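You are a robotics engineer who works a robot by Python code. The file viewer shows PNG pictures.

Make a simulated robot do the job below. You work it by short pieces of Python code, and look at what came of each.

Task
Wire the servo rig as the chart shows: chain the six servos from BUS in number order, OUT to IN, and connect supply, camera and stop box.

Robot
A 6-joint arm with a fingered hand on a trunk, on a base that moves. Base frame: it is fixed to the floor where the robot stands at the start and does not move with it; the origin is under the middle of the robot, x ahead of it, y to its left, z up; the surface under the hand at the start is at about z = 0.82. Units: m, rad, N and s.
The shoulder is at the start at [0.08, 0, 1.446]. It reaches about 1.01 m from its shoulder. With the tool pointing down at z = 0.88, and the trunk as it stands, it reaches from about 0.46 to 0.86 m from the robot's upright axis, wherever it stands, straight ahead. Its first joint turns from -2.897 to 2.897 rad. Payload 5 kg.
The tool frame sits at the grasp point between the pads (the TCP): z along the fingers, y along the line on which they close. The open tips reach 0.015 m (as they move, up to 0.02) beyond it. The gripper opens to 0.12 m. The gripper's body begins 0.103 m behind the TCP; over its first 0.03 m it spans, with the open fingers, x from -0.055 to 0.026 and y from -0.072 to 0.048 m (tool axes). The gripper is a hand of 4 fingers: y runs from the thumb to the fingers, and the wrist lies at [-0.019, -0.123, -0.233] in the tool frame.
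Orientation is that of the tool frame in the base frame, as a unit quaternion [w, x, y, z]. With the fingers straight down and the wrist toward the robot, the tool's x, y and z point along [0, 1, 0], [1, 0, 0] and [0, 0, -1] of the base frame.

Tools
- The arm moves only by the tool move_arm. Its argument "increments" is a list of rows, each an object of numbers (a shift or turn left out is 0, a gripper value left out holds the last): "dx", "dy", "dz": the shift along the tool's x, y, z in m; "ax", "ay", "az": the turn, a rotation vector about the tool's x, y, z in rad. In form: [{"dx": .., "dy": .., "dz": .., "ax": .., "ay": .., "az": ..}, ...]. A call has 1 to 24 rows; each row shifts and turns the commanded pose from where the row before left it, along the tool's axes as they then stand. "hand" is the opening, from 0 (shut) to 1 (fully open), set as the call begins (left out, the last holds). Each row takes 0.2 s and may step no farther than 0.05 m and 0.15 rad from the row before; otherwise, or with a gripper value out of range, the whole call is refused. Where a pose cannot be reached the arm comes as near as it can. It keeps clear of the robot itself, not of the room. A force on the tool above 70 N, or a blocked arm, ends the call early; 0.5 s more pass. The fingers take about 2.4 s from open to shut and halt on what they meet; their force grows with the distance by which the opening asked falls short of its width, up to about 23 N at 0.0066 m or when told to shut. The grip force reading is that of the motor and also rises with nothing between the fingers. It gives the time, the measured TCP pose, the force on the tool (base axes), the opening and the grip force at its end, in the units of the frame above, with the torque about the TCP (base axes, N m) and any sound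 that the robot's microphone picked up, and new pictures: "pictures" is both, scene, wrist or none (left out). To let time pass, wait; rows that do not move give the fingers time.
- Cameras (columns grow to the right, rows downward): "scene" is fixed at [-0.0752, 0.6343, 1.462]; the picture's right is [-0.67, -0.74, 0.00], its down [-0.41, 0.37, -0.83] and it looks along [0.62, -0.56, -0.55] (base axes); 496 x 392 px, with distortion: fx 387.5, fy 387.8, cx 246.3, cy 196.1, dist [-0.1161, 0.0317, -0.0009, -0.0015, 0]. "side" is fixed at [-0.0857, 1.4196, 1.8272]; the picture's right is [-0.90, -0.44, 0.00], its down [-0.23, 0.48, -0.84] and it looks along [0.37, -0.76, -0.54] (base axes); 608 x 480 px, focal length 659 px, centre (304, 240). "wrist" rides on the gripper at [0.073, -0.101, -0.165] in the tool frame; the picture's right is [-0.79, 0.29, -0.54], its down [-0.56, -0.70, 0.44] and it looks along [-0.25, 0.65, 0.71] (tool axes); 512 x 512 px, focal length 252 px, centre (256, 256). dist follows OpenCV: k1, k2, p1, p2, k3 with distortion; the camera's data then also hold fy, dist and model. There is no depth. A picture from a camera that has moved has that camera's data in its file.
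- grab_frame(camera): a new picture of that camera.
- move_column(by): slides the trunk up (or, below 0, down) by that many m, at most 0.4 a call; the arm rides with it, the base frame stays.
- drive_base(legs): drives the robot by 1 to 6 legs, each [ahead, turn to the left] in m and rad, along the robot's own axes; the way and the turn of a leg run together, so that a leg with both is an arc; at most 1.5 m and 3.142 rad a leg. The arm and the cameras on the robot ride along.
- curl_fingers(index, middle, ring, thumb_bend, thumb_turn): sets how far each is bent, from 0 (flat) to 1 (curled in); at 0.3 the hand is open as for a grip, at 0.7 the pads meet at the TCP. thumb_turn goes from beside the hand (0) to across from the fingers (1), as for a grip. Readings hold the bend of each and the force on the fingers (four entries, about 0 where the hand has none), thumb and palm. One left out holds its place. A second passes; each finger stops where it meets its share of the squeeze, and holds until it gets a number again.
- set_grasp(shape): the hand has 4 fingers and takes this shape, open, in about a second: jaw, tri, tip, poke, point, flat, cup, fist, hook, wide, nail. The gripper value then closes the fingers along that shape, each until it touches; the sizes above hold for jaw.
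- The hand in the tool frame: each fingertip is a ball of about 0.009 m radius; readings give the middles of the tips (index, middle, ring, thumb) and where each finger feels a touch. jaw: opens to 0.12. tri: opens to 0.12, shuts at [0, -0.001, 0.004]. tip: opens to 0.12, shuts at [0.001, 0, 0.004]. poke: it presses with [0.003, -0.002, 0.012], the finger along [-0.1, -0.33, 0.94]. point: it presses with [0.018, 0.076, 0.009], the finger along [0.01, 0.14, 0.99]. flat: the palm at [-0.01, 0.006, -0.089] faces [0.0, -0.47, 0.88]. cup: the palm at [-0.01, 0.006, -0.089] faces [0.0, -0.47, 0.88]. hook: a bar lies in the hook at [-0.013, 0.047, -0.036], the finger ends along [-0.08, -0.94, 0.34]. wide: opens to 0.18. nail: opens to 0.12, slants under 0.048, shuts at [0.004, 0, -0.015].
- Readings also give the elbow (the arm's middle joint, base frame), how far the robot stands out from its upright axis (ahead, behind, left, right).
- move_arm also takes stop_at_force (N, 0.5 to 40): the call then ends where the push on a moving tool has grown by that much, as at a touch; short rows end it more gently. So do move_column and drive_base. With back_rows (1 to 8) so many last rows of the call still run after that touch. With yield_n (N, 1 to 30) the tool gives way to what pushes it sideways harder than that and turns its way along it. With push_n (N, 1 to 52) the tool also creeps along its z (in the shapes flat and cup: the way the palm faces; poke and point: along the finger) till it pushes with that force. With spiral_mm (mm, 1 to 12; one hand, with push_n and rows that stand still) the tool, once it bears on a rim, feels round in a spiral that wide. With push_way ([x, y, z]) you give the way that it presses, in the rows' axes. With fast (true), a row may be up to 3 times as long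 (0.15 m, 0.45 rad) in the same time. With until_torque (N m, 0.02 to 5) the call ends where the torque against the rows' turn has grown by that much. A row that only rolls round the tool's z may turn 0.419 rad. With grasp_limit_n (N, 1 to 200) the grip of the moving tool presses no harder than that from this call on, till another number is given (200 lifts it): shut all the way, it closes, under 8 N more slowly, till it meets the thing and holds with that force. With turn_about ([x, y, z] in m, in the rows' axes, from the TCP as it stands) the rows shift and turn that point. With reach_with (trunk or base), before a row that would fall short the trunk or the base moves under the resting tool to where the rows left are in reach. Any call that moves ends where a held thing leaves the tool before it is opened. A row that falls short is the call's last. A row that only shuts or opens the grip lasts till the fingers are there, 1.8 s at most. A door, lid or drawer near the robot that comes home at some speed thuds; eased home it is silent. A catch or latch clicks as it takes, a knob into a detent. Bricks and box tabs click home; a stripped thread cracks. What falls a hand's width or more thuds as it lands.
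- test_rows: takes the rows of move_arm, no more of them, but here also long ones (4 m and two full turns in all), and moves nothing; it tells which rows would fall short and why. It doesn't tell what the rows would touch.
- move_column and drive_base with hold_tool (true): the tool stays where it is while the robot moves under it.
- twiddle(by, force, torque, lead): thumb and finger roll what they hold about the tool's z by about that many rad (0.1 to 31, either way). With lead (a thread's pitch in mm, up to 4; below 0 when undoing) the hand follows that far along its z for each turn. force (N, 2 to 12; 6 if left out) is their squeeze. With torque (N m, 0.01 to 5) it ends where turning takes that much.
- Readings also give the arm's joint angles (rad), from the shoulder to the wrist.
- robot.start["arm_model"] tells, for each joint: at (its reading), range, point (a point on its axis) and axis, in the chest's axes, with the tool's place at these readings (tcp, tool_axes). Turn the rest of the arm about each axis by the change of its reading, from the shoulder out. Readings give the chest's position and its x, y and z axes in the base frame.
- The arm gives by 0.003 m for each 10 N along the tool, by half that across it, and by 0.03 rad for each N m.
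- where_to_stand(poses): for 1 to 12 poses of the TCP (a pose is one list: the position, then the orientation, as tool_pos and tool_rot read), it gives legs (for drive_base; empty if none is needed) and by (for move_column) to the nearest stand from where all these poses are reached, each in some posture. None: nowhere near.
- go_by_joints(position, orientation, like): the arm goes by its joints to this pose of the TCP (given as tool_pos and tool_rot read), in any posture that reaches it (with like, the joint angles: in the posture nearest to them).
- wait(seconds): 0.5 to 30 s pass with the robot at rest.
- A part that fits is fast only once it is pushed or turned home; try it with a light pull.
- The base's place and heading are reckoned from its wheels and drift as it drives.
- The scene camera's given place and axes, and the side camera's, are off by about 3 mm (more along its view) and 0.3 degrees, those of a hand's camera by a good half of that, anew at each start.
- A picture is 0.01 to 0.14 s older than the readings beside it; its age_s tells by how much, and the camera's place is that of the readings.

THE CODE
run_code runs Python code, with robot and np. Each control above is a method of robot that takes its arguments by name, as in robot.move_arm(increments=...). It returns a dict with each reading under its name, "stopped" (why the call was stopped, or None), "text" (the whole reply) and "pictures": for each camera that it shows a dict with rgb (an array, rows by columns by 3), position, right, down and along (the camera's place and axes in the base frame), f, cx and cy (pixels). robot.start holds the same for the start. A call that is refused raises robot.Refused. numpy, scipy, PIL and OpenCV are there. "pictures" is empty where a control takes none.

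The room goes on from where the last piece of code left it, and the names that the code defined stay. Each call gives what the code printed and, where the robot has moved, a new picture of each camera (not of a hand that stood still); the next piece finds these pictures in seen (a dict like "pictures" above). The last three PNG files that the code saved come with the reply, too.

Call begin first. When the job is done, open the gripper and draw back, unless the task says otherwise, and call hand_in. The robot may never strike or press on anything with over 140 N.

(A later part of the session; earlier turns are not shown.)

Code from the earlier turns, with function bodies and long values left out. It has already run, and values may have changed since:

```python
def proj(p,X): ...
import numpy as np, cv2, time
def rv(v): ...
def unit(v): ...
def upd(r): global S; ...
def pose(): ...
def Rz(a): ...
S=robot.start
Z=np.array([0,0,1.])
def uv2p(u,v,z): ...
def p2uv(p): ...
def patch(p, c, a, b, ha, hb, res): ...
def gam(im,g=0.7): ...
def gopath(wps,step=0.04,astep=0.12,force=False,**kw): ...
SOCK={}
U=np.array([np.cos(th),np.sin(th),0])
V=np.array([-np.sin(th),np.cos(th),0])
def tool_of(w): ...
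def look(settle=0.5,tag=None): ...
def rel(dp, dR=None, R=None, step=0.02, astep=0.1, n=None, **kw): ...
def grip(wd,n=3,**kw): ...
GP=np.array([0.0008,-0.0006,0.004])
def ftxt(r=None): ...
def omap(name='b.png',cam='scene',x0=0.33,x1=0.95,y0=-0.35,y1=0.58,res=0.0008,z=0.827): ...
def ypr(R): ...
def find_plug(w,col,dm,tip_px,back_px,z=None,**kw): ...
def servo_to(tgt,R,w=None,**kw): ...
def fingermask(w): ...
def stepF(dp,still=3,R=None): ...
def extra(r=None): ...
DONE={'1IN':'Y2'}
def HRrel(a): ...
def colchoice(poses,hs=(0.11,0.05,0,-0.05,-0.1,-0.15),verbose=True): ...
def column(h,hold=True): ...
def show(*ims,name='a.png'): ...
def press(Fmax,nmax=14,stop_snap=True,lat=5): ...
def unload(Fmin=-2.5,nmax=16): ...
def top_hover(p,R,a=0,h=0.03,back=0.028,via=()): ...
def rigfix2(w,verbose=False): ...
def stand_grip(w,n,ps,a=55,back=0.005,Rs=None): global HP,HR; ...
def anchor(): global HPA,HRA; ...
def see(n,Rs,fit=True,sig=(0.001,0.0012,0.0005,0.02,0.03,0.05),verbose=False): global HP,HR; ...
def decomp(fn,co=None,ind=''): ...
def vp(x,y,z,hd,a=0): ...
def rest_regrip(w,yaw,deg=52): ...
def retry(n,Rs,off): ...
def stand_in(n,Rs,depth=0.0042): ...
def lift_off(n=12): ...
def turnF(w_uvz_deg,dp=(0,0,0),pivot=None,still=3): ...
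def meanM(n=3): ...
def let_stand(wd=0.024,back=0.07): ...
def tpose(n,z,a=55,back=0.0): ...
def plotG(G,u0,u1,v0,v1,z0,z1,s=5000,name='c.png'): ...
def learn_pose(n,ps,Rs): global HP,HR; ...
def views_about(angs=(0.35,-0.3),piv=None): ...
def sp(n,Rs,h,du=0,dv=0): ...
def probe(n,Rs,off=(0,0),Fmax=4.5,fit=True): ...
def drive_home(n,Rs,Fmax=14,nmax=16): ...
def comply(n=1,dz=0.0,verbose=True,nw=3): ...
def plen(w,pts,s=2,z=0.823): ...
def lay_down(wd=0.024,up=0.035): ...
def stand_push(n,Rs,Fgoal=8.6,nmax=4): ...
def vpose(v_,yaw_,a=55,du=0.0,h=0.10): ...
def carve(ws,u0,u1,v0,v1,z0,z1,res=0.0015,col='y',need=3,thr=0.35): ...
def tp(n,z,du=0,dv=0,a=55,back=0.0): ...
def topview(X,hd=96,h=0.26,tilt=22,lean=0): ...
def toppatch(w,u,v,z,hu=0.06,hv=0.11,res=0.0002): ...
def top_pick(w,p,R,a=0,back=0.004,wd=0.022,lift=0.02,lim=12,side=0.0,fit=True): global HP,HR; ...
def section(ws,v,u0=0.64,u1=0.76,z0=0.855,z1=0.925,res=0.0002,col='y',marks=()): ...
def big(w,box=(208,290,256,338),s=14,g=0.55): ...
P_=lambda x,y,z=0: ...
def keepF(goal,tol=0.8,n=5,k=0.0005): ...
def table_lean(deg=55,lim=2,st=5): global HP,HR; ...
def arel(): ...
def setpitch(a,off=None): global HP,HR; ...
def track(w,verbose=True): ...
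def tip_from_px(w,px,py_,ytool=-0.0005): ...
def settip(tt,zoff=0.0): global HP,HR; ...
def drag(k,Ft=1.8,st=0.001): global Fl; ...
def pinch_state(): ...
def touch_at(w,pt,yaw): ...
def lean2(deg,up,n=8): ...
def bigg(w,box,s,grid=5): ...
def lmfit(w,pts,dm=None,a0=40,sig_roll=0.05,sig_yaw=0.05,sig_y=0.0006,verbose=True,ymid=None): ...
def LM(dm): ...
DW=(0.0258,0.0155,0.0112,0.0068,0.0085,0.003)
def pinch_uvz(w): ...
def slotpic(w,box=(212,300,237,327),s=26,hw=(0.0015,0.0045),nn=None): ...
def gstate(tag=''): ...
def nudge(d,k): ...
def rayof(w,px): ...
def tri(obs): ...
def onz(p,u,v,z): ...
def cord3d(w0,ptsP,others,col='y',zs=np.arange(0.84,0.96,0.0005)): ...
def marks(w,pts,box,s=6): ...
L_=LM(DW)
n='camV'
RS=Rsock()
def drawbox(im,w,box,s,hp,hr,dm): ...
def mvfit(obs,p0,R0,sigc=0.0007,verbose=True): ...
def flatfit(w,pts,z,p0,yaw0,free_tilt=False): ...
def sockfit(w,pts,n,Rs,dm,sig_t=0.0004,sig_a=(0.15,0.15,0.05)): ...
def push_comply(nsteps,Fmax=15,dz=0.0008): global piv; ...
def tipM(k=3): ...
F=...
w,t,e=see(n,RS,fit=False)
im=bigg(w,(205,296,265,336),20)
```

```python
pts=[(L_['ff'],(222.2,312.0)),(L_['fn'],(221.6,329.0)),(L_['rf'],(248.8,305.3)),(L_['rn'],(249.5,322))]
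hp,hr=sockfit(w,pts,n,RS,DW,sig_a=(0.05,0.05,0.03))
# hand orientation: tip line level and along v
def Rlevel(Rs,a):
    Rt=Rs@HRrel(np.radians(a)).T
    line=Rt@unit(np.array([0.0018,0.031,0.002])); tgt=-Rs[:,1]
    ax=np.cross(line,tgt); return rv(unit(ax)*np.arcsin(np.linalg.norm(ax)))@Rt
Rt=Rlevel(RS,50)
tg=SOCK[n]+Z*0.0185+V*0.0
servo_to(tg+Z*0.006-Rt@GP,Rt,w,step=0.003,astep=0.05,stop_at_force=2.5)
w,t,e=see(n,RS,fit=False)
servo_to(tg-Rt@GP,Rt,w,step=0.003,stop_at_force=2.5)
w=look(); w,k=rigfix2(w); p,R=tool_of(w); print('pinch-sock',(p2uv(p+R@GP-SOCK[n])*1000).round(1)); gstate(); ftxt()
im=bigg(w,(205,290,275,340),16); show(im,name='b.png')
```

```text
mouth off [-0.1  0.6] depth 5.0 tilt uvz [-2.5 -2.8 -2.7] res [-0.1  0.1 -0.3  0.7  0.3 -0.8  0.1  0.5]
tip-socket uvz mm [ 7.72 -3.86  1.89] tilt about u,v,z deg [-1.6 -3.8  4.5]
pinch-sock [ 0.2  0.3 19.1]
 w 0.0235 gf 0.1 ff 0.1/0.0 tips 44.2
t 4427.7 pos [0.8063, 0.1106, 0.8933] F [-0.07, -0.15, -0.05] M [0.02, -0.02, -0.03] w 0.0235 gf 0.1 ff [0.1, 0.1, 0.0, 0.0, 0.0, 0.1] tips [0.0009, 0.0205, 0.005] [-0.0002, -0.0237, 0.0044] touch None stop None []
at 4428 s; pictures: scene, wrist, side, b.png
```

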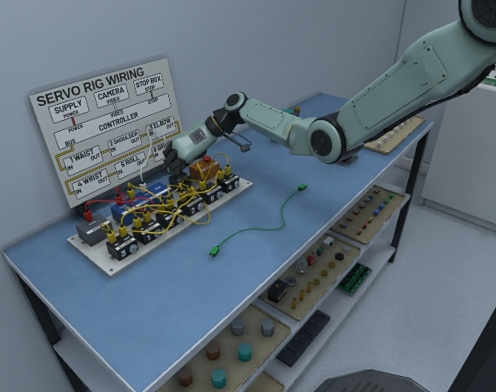

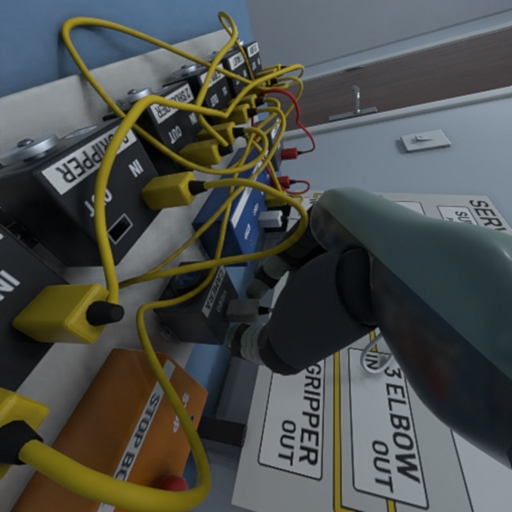

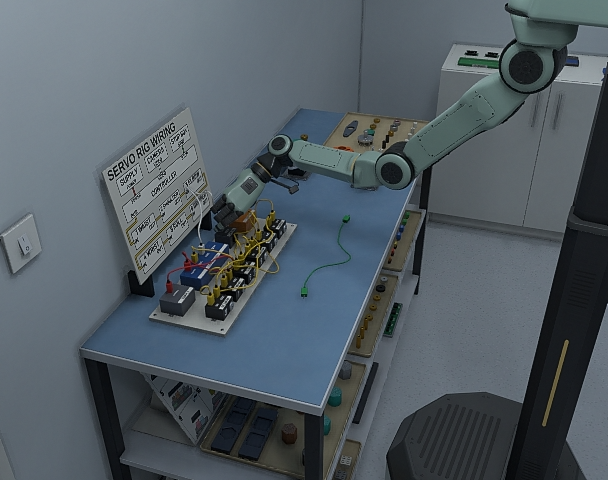

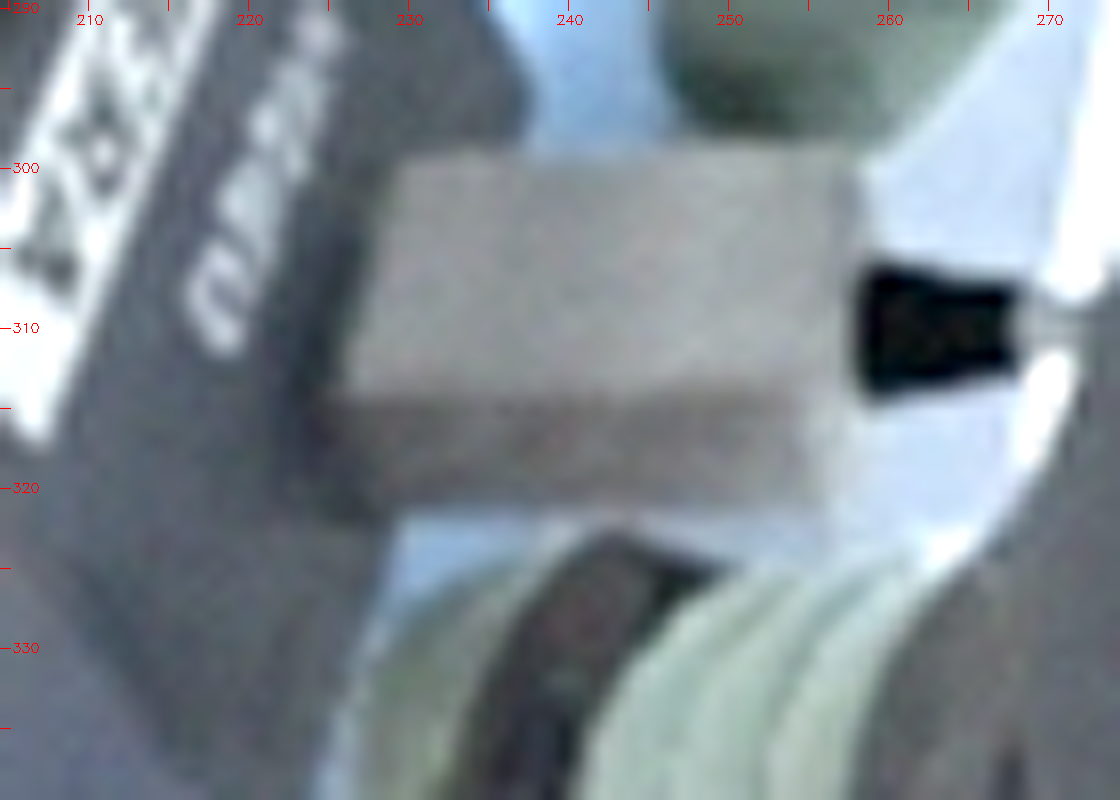

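```python
p,R=tool_of(w); HR=R.T@RS; HP=R.T@(SOCK[n]+Z*(0.0129+0.0018)-p); anchor()
piv=R.T@(SOCK[n]-Z*0.003-p)
for lim in (3,7,11):
    upd(robot.move_arm(increments=[{}]*(7 if lim==3 else 3),hand=0,grasp_limit_n=lim)); gstate(str(lim))
ftxt()
sn=push_comply(9,Fmax=14,dz=0.0012)
w,t,e=see(n,RS,fit=False); gstate(); ftxt()
im=bigg(w,(205,290,275,340),16); show(im,name='b.png')
```

```text
3 w 0.0106 gf 3.2 ff 4.0/4.3 tips 31.6 idx [-0.4 -6.5 -1.5] thb [0.4 8.4 1.3] sep 16.7
7 w 0.0102 gf 7.2 ff 7.0/7.4 tips 29.8 idx [-0.4 -6.6 -0.7] thb [1.  6.2 0.6] sep 16.9
11 w 0.0089 gf 10.8 ff 11.2/11.7 tips 28.9 idx [-0.8 -5.9  0. ] thb [-0.5  6.5  1. ] sep 16.4
t 4431.4 pos [0.8062, 0.1104, 0.8931] F [-0.29, -0.75, -0.04] M [-0.02, 0.0, 0.05] w 0.0089 gf 10.8 ff [11.2, 0.0, 0.0, 0.0, 11.7, 0.0] tips [0.0017, 0.0143, 0.0048] [0.0002, -0.0145, 0.0038] touch [[0.0009, 0.0084, 0.0048], None, None, [-0.0003, -0.008, 0.0048]] stop None []
[ 0. -0. -0.] [-0.2  0.2  1.7] [-0.001 -0.012  0.013] z 92.8 ff 11.6 []
[-0.  -0.   0.1] [-0.2 -0.1  3.9] [ 0.009 -0.013  0.017] z 91.7 ff 11.7 []
[ 0.  -0.   0.3] [0.1 0.1 4.1] [ 0.004  0.01  -0.017] z 91.6 ff 11.7 []
[ 0.   0.  -0.3] [-0.4  0.   6.3] [ 0.045 -0.019 -0.006] z 91.4 ff 11.7 []
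[ 1.5 -0.2 -0. ] [-0.4  0.   7.4] [ 0.002 -0.01  -0.027] z 90.7 ff 11.8 []
[ 0. -0. -1.] [-0.4 -0.1  7.1] [ 0.037 -0.015 -0.013] z 90.1 ff 12.1 []
[ 1.1 -0.  -0.1] [-0.8  0.2  8.7] [ 0.001 -0.017 -0.011] z 89.6 ff 12.4 []
[ 0.  -0.1 -0. ] [-1.1 -0.2  9.6] [ 0.029 -0.042 -0.023] z 89.0 ff 12.2 []
[ 0.7 -1.4 -0.8] [-1.  -0.3 10.6] [ 0.066 -0.024 -0.01 ] z 87.8 ff 12.3 []
no rigfix
tip-socket uvz mm [-1.53 -0.39 -9.94] tilt about u,v,z deg [ 3.4 -1.8 -1.4]
 w 0.0093 gf 11.0 ff 12.3/12.8 tips 29.5 idx [-0.7 -6.1  1. ] thb [ 0.6  8.3 -0.1] sep 15.2
t 4455.1 pos [0.8052, 0.1076, 0.8878] F [-0.56, -0.01, 10.4] M [0.03, 0.01, -0.02] w 0.0093 gf 11.0 ff [12.3, 0.0, 0.0, 0.0, 12.8, 0.0] tips [0.0016, 0.0149, 0.004] [-0.0041, -0.014, 0.0035] touch [[0.0009, 0.0088, 0.005], None, None, [-0.0035, -0.0057, 0.0034]] stop None []
at 4455 s; pictures: scene, wrist, side, b.png
```

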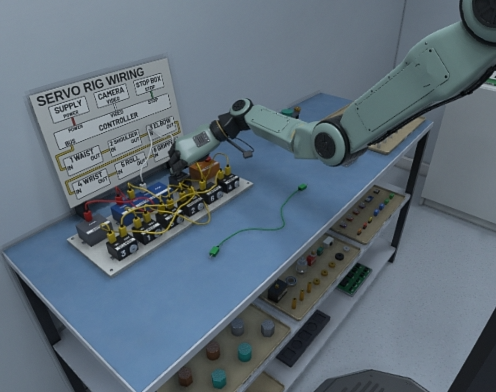

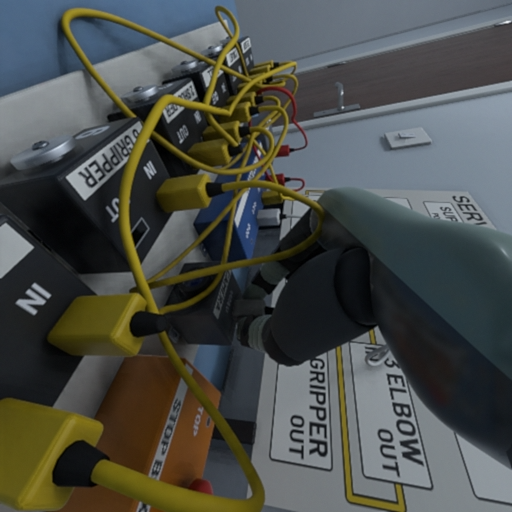

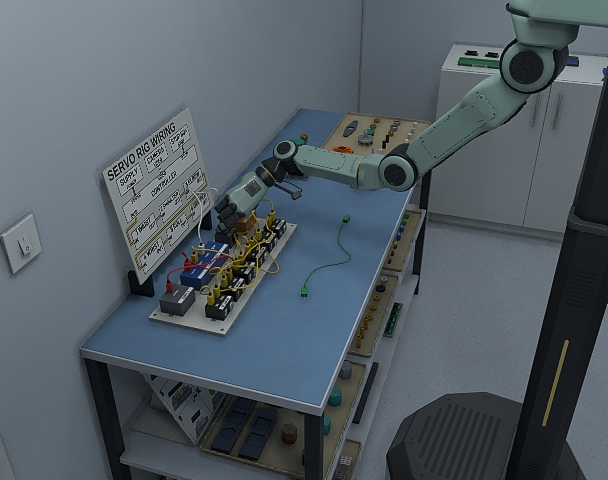

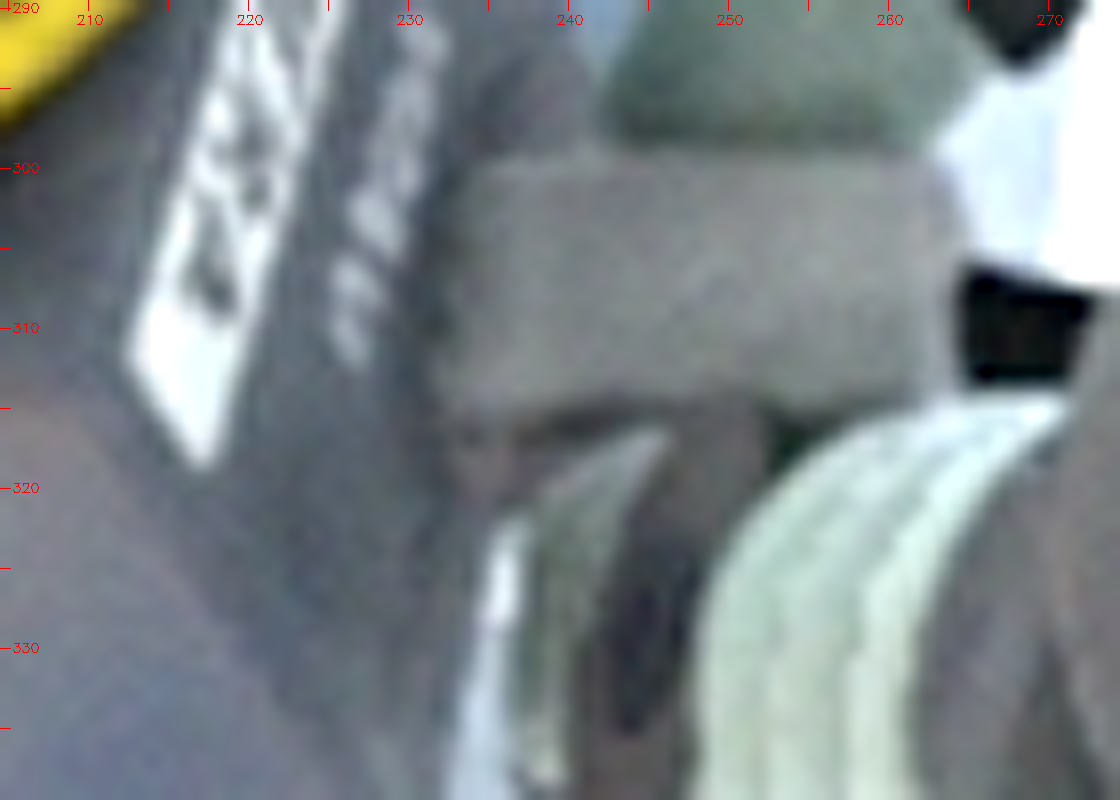

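```python
for i in range(6):
    F=stepF((0,0,-0.0009),still=2); print(F.round(1),'M',p2uv(np.array(S['moment'])).round(2),'z %.1f'%((S['tool_pos'][2]*1000)%100),'ff %.1f %.1f'%(S['finger forces'][0],S['finger forces'][4]),extra())
    if F[2]>14.5 or extra(): break
w,t,e=see(n,RS,fit=False); gstate(); ftxt()
im=bigg(w,(205,290,275,340),16); show(im,name='b.png')
```

```text
[-1.9 -0.9 11.1] M [ 0.03 -0.03 -0.02] z 86.3 ff 12.1 13.3 []
[-1.3 -1.4 11.7] M [ 0.02 -0.04 -0.02] z 86.3 ff 12.2 13.4 []
[-1.7 -1.6 11.4] M [0.03 0.01 0.  ] z 86.2 ff 11.9 13.4 []
[-1.5 -1.3 11.7] M [ 0.08 -0.    0.  ] z 85.5 ff 12.2 13.4 []
[-0.8 -0.5 13.8] M [ 0.06 -0.04 -0.03] z 85.1 ff 14.6 12.7 []
[-2.2 -0.8 14.3] M [ 0.09 -0.03  0.  ] z 85.1 ff 14.9 13.1 []
no rigfix
tip-socket uvz mm [ -1.03   0.35 -13.29] tilt about u,v,z deg [ 3.5 -2.1 -1.4]
 w 0.0093 gf 10.5 ff 14.9/13.2 tips 29.5 idx [-0.7 -3.4  3.1] thb [0.4 8.1 0.5] sep 18.5
t 4459.7 pos [0.8061, 0.1087, 0.8851] F [-1.7, -0.72, 14.01] M [0.12, -0.03, -0.01] w 0.0093 gf 10.5 ff [14.9, 0.0, 0.0, 0.0, 13.2, 0.0] tips [0.0016, 0.0149, 0.004] [-0.005, -0.0138, 0.0027] touch [[0.0009, 0.0115, 0.0071], None, None, [-0.0046, -0.0057, 0.0032]] stop None []
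at 4460 s; pictures: scene, wrist, side, b.png
```

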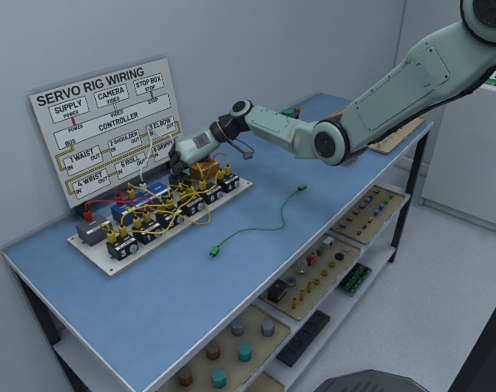

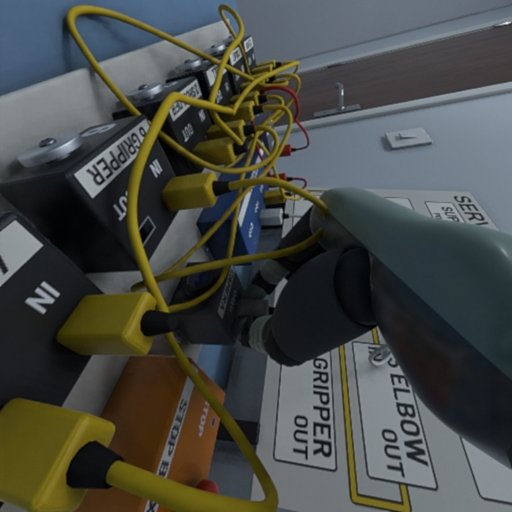

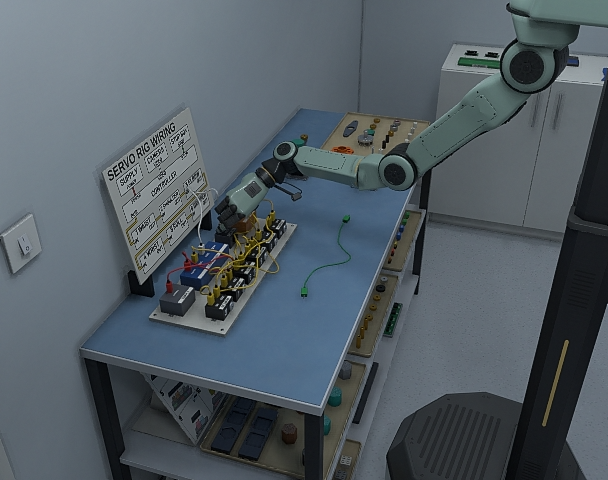

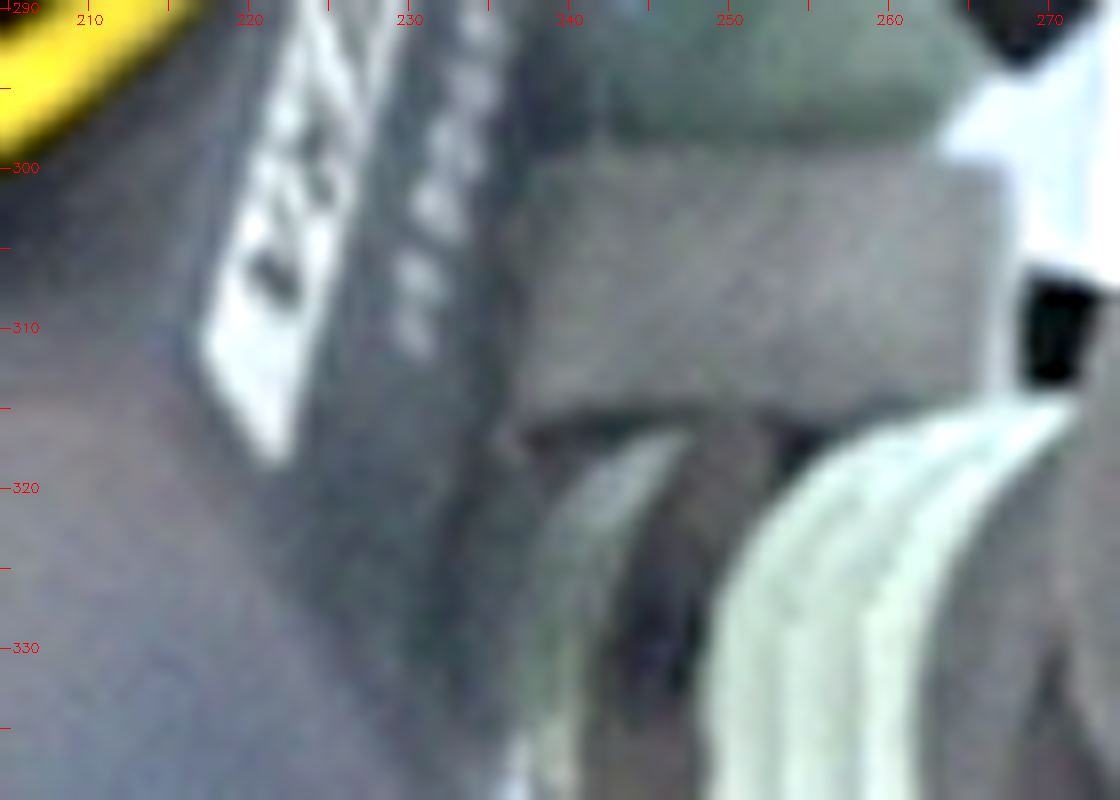

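```python
F=unload(Fmin=0.5,nmax=20)
rel(Z*0.0005,step=0.002)
grip(0.024,5); gstate(); ftxt()
rel(Z*0.006,step=0.002)
Rt=Rlevel(RS,50)
def vpose2(nn): return (SOCK[nn]+Z*0.05-U*0.025-Rt@GP,Rt)
p,R=pose()
gopath([(SOCK[n]+Z*0.028-U*0.022-Rt@GP,Rt),vpose2('camV')],step=0.005,stop_at_force=3)
w1=look(); w1,k=rigfix2(w1,verbose=True)
c=proj(w1,SOCK['camV']+Z*0.013).astype(int); B1=(c[0]-28,c[1]-20,c[0]+28,c[1]+20); print(B1)
show(bigg(w1,B1,20),name='b.png')
```

```text
pull 12.6/85.2 11.4/85.2 9.8/85.3 8.3/85.4 7.1/85.6 5.1/85.8 3.9/86.0 1.9/85.7 1.0/85.7 0.3/86.1 F [-0.   0.2  0.3]
 w 0.0248 gf 0.1 ff 0.0/0.9 tips 44.4
t 4470.8 pos [0.8052, 0.1077, 0.8874] F [0.07, 0.28, 0.75] M [-0.02, 0.01, 0.0] w 0.0248 gf 0.1 ff [0.0, 0.0, 0.0, 0.1, 0.9, 0.0] tips [0.0012, 0.0211, 0.0052] [-0.0002, -0.0233, 0.0044] touch [None, None, None, [0.0053, -0.0236, 0.0113]] stop None []
rigfix [('cS', 0.95)] [ 0.65 -0.72 -0.32] 0.02
(np.int64(191), np.int64(304), np.int64(247), np.int64(344))
at 4475 s; pictures: scene, wrist, side, b.png
```

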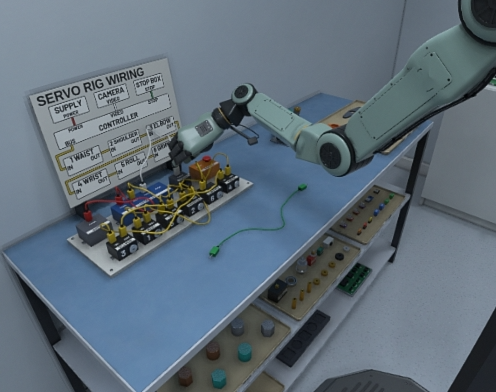

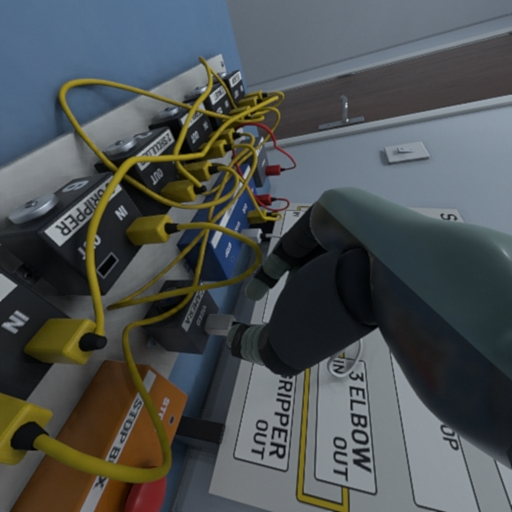

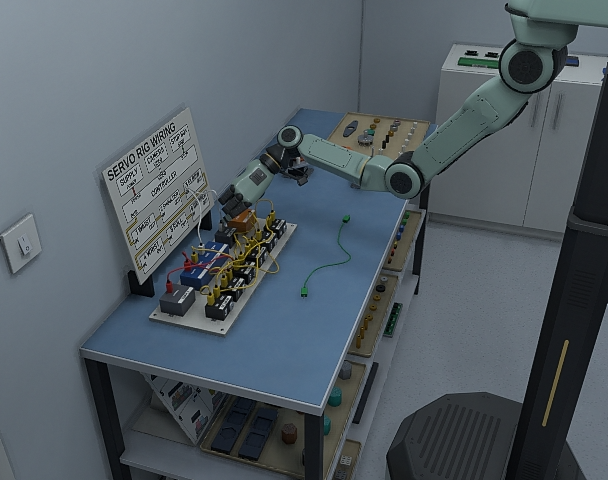

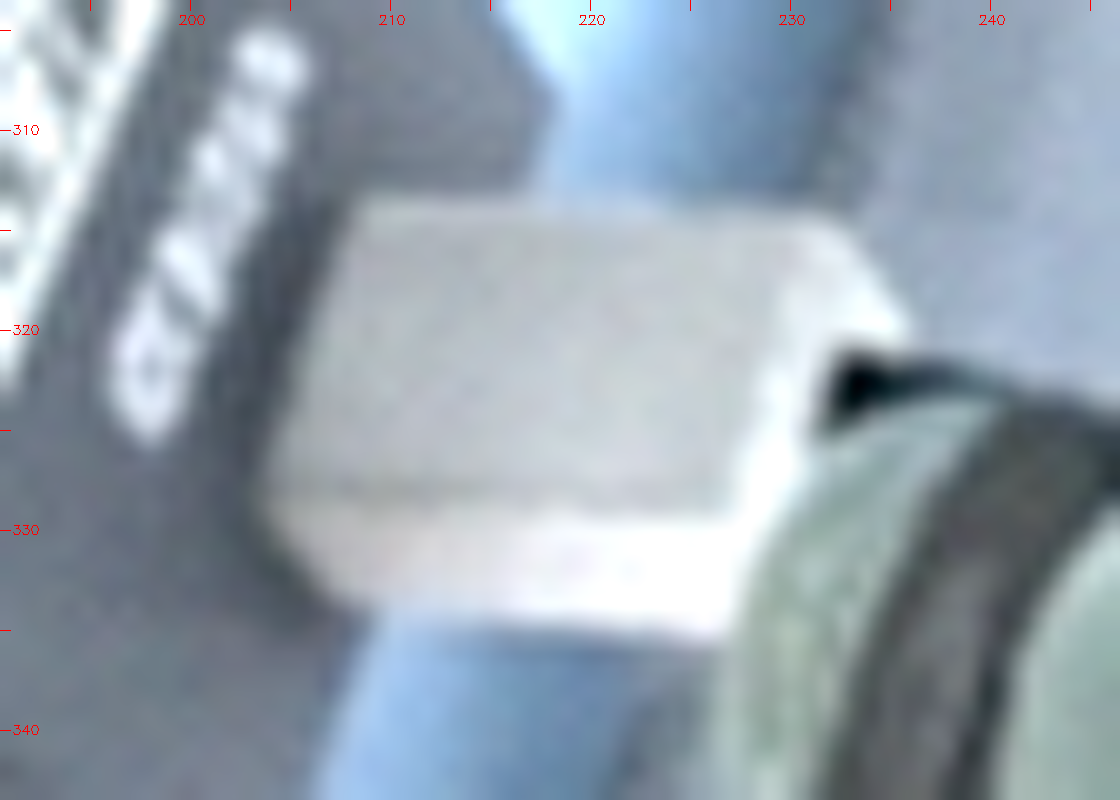

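```python
def vpose3(nn,du,h): return (SOCK[nn]+Z*h+U*du-Rt@GP,Rt)
gopath([vpose3('camV',-0.05,0.07),vpose3('cV',-0.05,0.07),vpose3('cV',-0.025,0.05)],step=0.012,stop_at_force=3)
w2=look(); w2,k=rigfix2(w2,verbose=True)
c=proj(w2,SOCK['cV']+Z*0.013).astype(int); B2=(c[0]-28,c[1]-20,c[0]+28,c[1]+20); print(B2)
show(bigg(w2,B2,20),name='b.png')
```

```text
rigfix [('cS', 0.97)] [ 0.28 -0.44  0.09] 0.01
(np.int64(192), np.int64(305), np.int64(248), np.int64(345))
at 4483 s; pictures: scene, wrist, side, b.png
```

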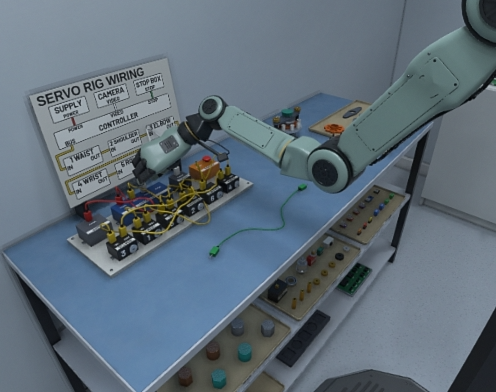

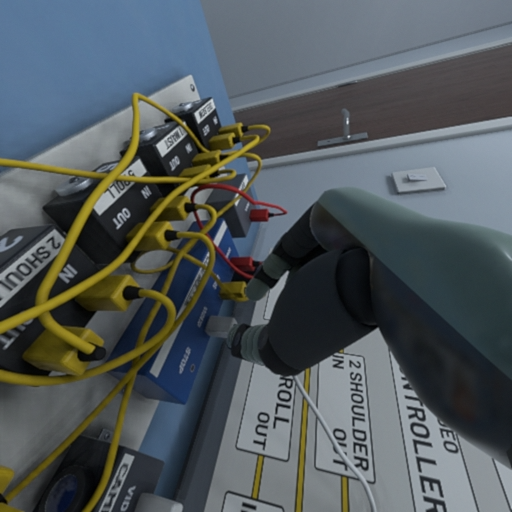

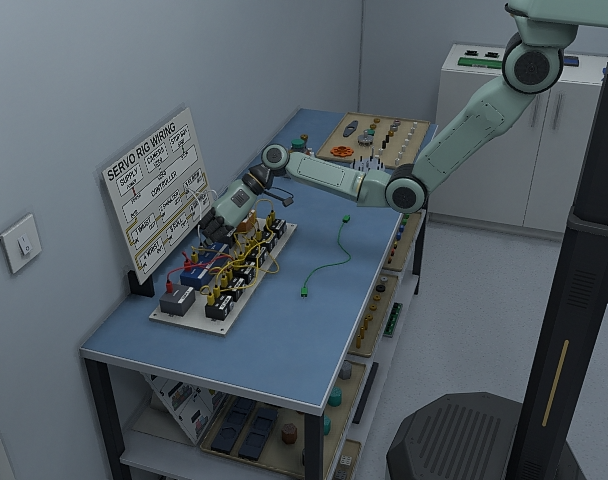

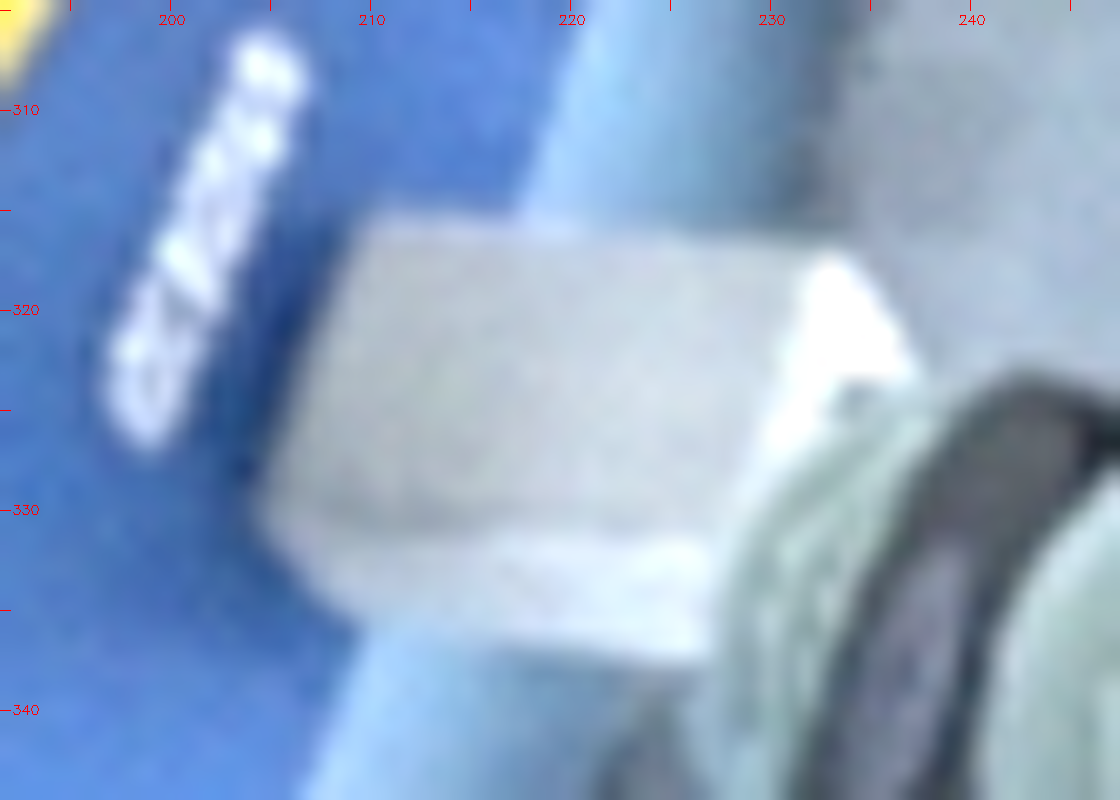

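```python
def Zp(B,s,X,Y): return (B[0]+X/s-0.5,B[1]+Y/s-0.5)
L_['rnb']=(-DW[0]/2,DW[1]/2,-DW[2]/2)
pts1=[(L_['ff'],Zp(B1,20,360,193)),(L_['fn'],Zp(B1,20,262,505)),(L_['rf'],Zp(B1,20,815,205)),(L_['rn'],Zp(B1,20,730,512)),(L_['fnb'],Zp(B1,20,330,605)),(L_['rfb'],Zp(B1,20,915,325))]
pts2=[(L_['ff'],Zp(B2,20,368,208)),(L_['fn'],Zp(B2,20,258,515)),(L_['rf'],Zp(B2,20,822,242)),(L_['rn'],Zp(B2,20,728,535)),(L_['fnb'],Zp(B2,20,345,620)),(L_['rfb'],Zp(B2,20,925,365))]
sockfit(w1,pts1,'camV',RS,DW,sig_a=(0.05,0.05,0.03))
sockfit(w2,pts2,'cV',RS,DW,sig_a=(0.05,0.05,0.03))
print(p2uv(SOCK['cV']),p2uv(SOCK['camV']))
import dis
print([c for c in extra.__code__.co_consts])
decomp(upd)
```

```text
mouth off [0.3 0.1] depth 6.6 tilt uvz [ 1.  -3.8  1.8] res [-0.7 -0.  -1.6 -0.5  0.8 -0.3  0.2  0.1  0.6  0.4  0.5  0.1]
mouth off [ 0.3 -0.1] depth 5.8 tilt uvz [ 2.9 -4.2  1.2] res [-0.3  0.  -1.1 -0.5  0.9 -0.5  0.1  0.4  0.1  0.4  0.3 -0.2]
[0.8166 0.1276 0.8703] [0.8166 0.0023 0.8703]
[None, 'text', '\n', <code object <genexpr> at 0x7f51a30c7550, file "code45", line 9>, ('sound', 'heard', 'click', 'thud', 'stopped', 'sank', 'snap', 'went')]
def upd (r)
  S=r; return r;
at 4483 s; pictures: none, as the robot has not moved
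```

```python
gopath([vpose3('cV',-0.05,0.07),vpose3('camV',-0.05,0.07),vpose3('camV',-0.025,0.045),vpose3('camV',-0.008,0.026)],step=0.012,stop_at_force=3)
w=look(); w,k=rigfix2(w)
tg=SOCK[n]+Z*0.017
servo_to(tg-Rt@GP,Rt,w,step=0.003,stop_at_force=2.5)
w=look(); w,k=rigfix2(w); p,R=tool_of(w); print('pinch-sock',(p2uv(p+R@GP-SOCK[n])*1000).round(1))
for lim in (3,8):
    upd(robot.move_arm(increments=[{}]*(7 if lim==3 else 3),hand=0,grasp_limit_n=lim)); gstate(str(lim))
F=stepF((0,0,0)); 
for i in range(3):
    F=stepF(U*np.clip(F[0]*0.0003,-0.0006,0.0006)+V*np.clip(F[1]*0.0003,-0.0006,0.0006)); print(F.round(1))
w=look(); i0=bigg(w,(205,290,275,340),10)
for i in range(8):
    F=stepF(U*np.clip(F[0]*0.0003,-0.0004,0.0004)+V*np.clip(F[1]*0.0003,-0.0004,0.0004)+Z*0.0008); print(F.round(1),'z %.1f'%((S['tool_pos'][2]*1000)%100),extra())
    if F[2]<-3: break
w=look(); i1=bigg(w,(205,290,275,340),10)
show(i0,i1,name='b.png')
```

```text
pinch-sock [-0.4 -0.4 17.6]
3 w 0.0088 gf 2.9 ff 5.0/4.0 tips 31.1 idx [-1.4 -7.8  0.6] thb [0.7 7.2 0.9] sep 16.0
8 w 0.0082 gf 7.8 ff 10.0/8.7 tips 30.4 idx [-1.2 -5.8  0.4] thb [0.6 8.2 0.8] sep 16.4
[-0.3  1.2  0.1]
[-0.5  1.4 -0.2]
[-1.8 -0.2  0. ]
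[-0.1 -1.1  0.2] z 92.3 []
[-0.  -0.6 -1.6] z 92.5 []
[-0.8 -0.5 -3.7] z 92.8 []
at 4505 s; pictures: scene, wrist, side, b.png
```

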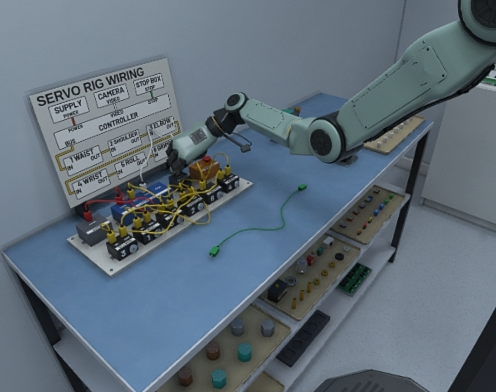

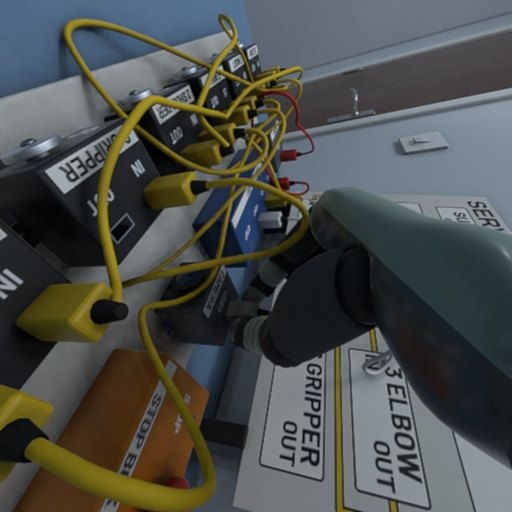

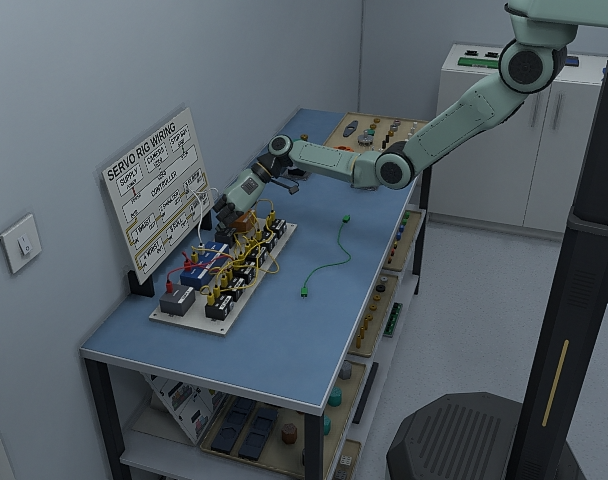

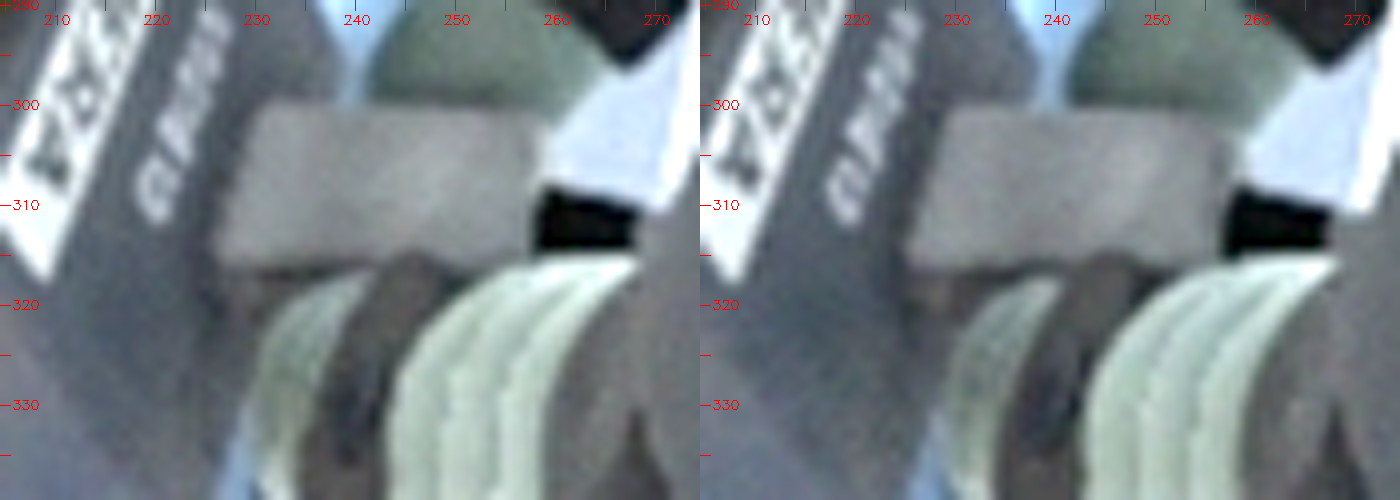

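```python
SOUNDS=[]
def upd(r):
    global S
    S=r
    for l in r['text'].split('\n'):
        if any(k in l for k in ('sound','heard','click','thud','snap')):
            SOUNDS.append((r.get('time'),l)); print('  [SOUND]',l)
    return r
F,sn=press(8,nmax=12)
F=unload(Fmin=1.0,nmax=12)
grip(0.023,5); gstate()
DONE['camV']=True
p,R=pose()
gopath([vpose3('camV',-0.008,0.028),vpose3('camV',-0.03,0.05),vpose3('camV',-0.08,0.11)],step=0.008,stop_at_force=3)
print(DONE)
column(-0.10)
tv=topview(uv2p(0.72,0.0,0.87),hd=96,h=0.33)
gopath([vp(0.66,0.08,1.03,60),tv])
wT=look()
show(gam(patch(wT,uv2p(0.74,0.03,0.87),U,V,0.14,0.2,0.0004)),name='b.png')
```

```text
press -3.6/92.8 -0.3/92.5 1.3/92.4 3.7/92.0 4.4/92.0 5.5/90.8 7.1/90.4 8.4/89.2 F [-0.7 -0.1  8.4]
pull 6.0/89.4 4.3/89.7 3.0/89.8 1.1/90.0 -0.3/90.9 F [ 0.6  0.2 -0.3]
 w 0.0241 gf 0.0 ff 0.1/0.0 tips 44.0
{'1IN': 'Y2', 'BUS': 'Y2', '1OUT': 'Y3', '2IN': 'Y3', '3IN': 'Y1', '2OUT': 'Y1', '4IN': 'Y5', '3OUT': 'Y5', '5IN': 'Y4', '4OUT': 'Y4', '5OUT': 'Y6', '6IN': 'Y6', 'cP': True, 'supP': True, 'cV': True, 'camV': True}
at 4532 s; pictures: scene, wrist, side, b.png
```

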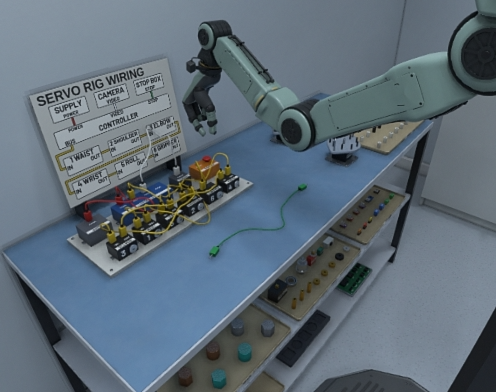

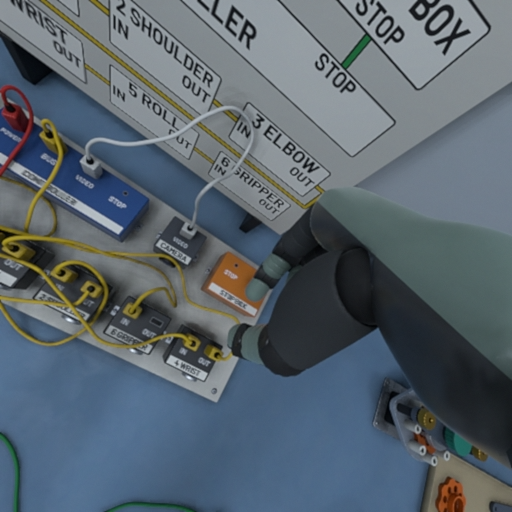

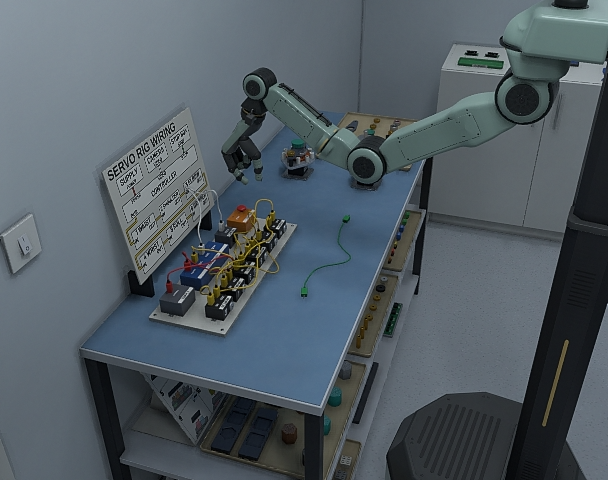

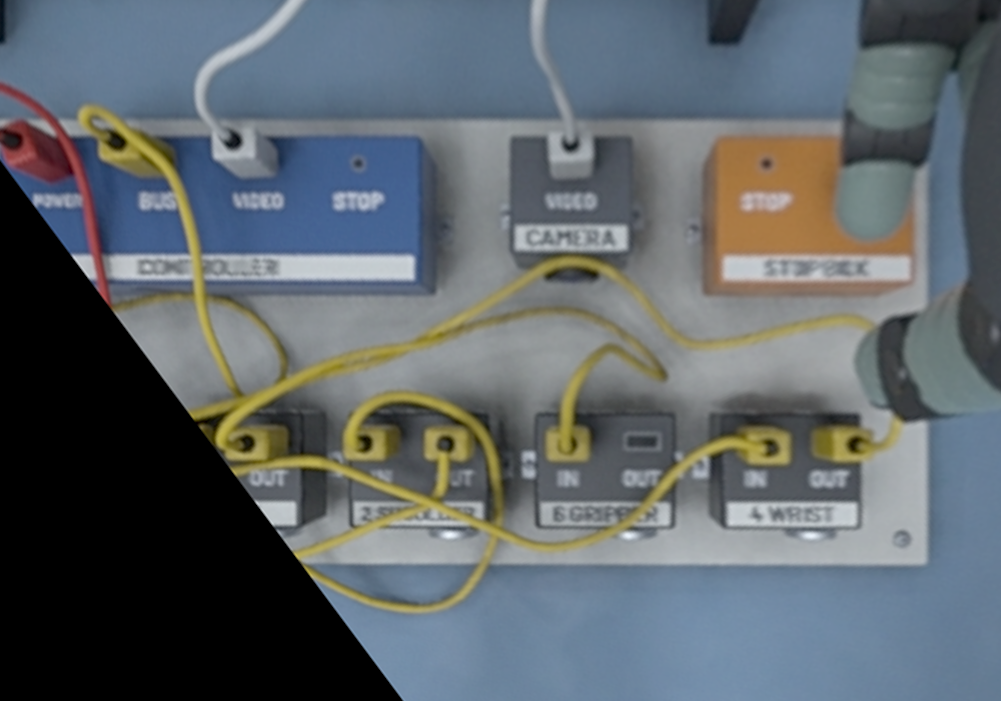

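```python
COL='g'; DG=(0.0253,0.0153,0.0115,0.014,0.003,0.003); DM=DG
gopath([vp(0.66,-0.08,1.03,96)],step=0.03)
column(0.05)
gopath([vp(0.56,-0.19,0.93,96)],step=0.03)
w=look(); show(gam(w['rgb']),name='b.png')
omap()
```

```text
at 4539 s; pictures: scene, wrist, side, b.png
```

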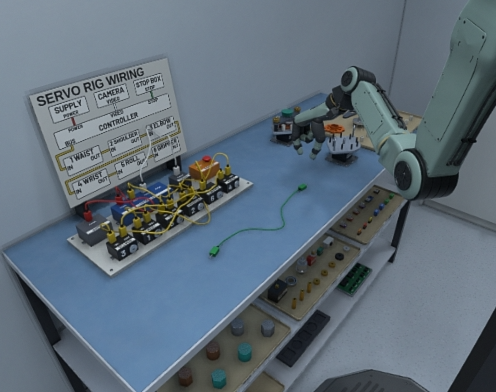

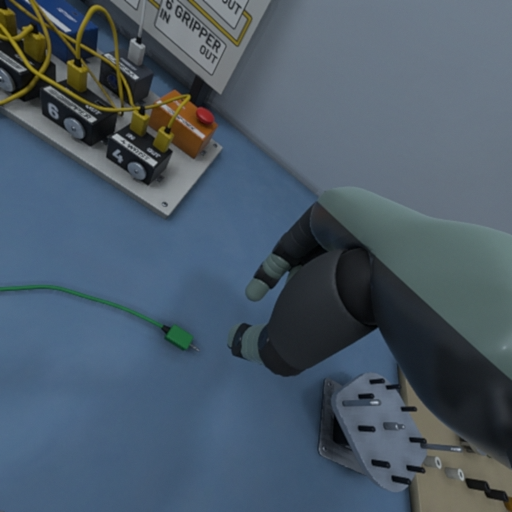

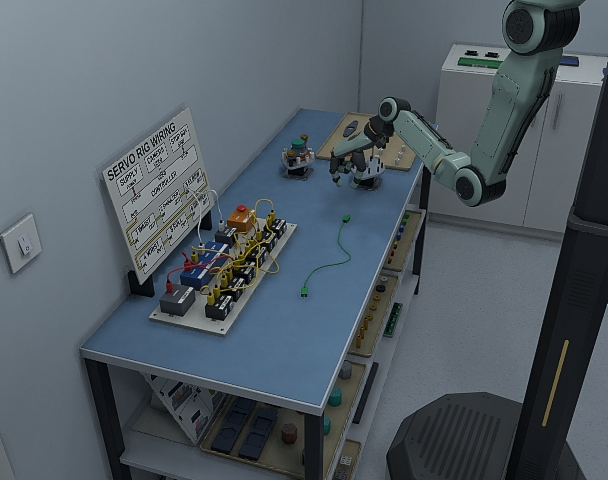

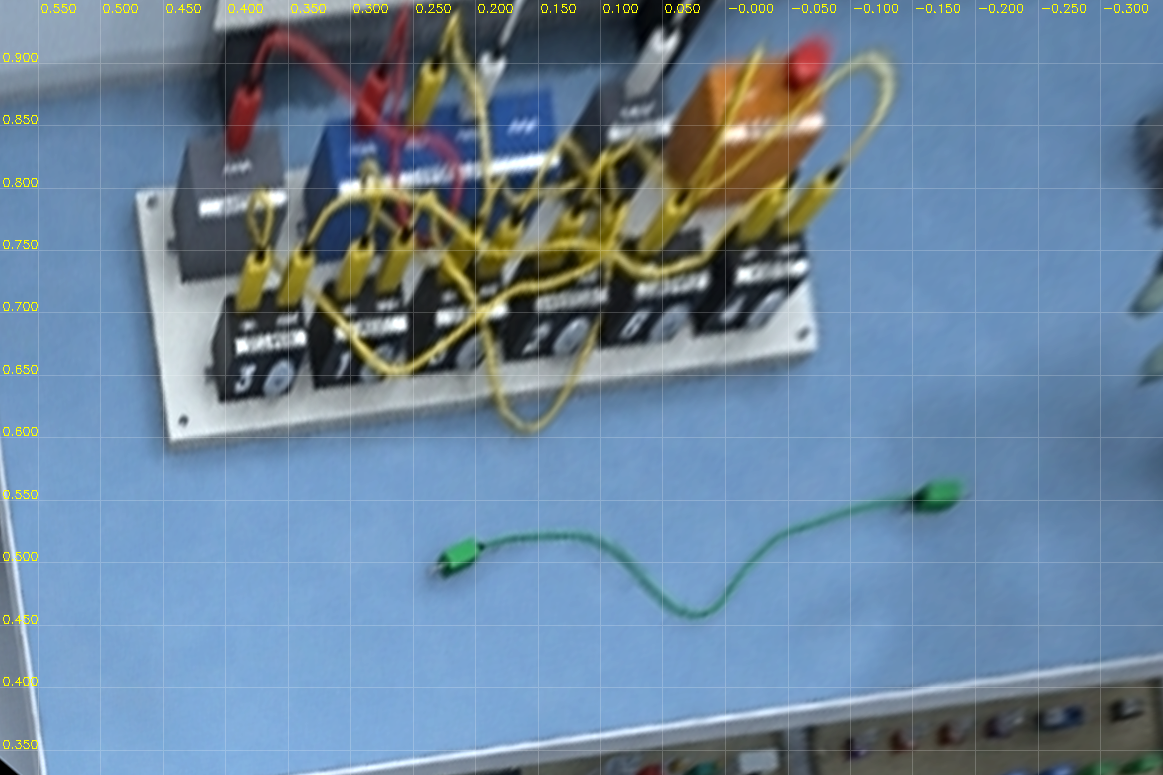

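```python
pG,RG,c=find_plug(w,'g',DG,(197,350),(168,332),masks=[fingermask(w)])
print(pG,ypr(RG),c)
colchoice([vp(0.59,-0.10,0.83,h_,45) for h_ in (-10,10,30,50)]+[vp(0.59,-0.10,0.835,h_,0) for h_ in (200,230)],hs=(0.11,0.05,0.0,-0.05))
DGF=(0.0253,0.0153,0.0115,0.0005,0.003,0.003); DM=DGF
w,p1,R1,im=top_hover(pG,RG@Rz(np.pi))
show(im,name='b.png')
```

```text
[ 0.549  -0.1701  0.8267] [-87.3097  -0.       0.    ] 19.27533695578077
0.11 [ 0.28  0.2   0.11  0.28 -0.74 -1.28]
0.05 [ 0.25  0.14  0.13  0.21  0.19 -0.48]
0.0 [0.22 0.11 0.1  0.19 0.12 0.08]
-0.05 [ 0.21  0.1   0.09  0.18 -0.21 -0.58]
plug [ 0.5471 -0.1696  0.8267] [92.7 -0.   0. ] moved 2.0 cost 36
at 4541 s; pictures: scene, wrist, side, b.png
```

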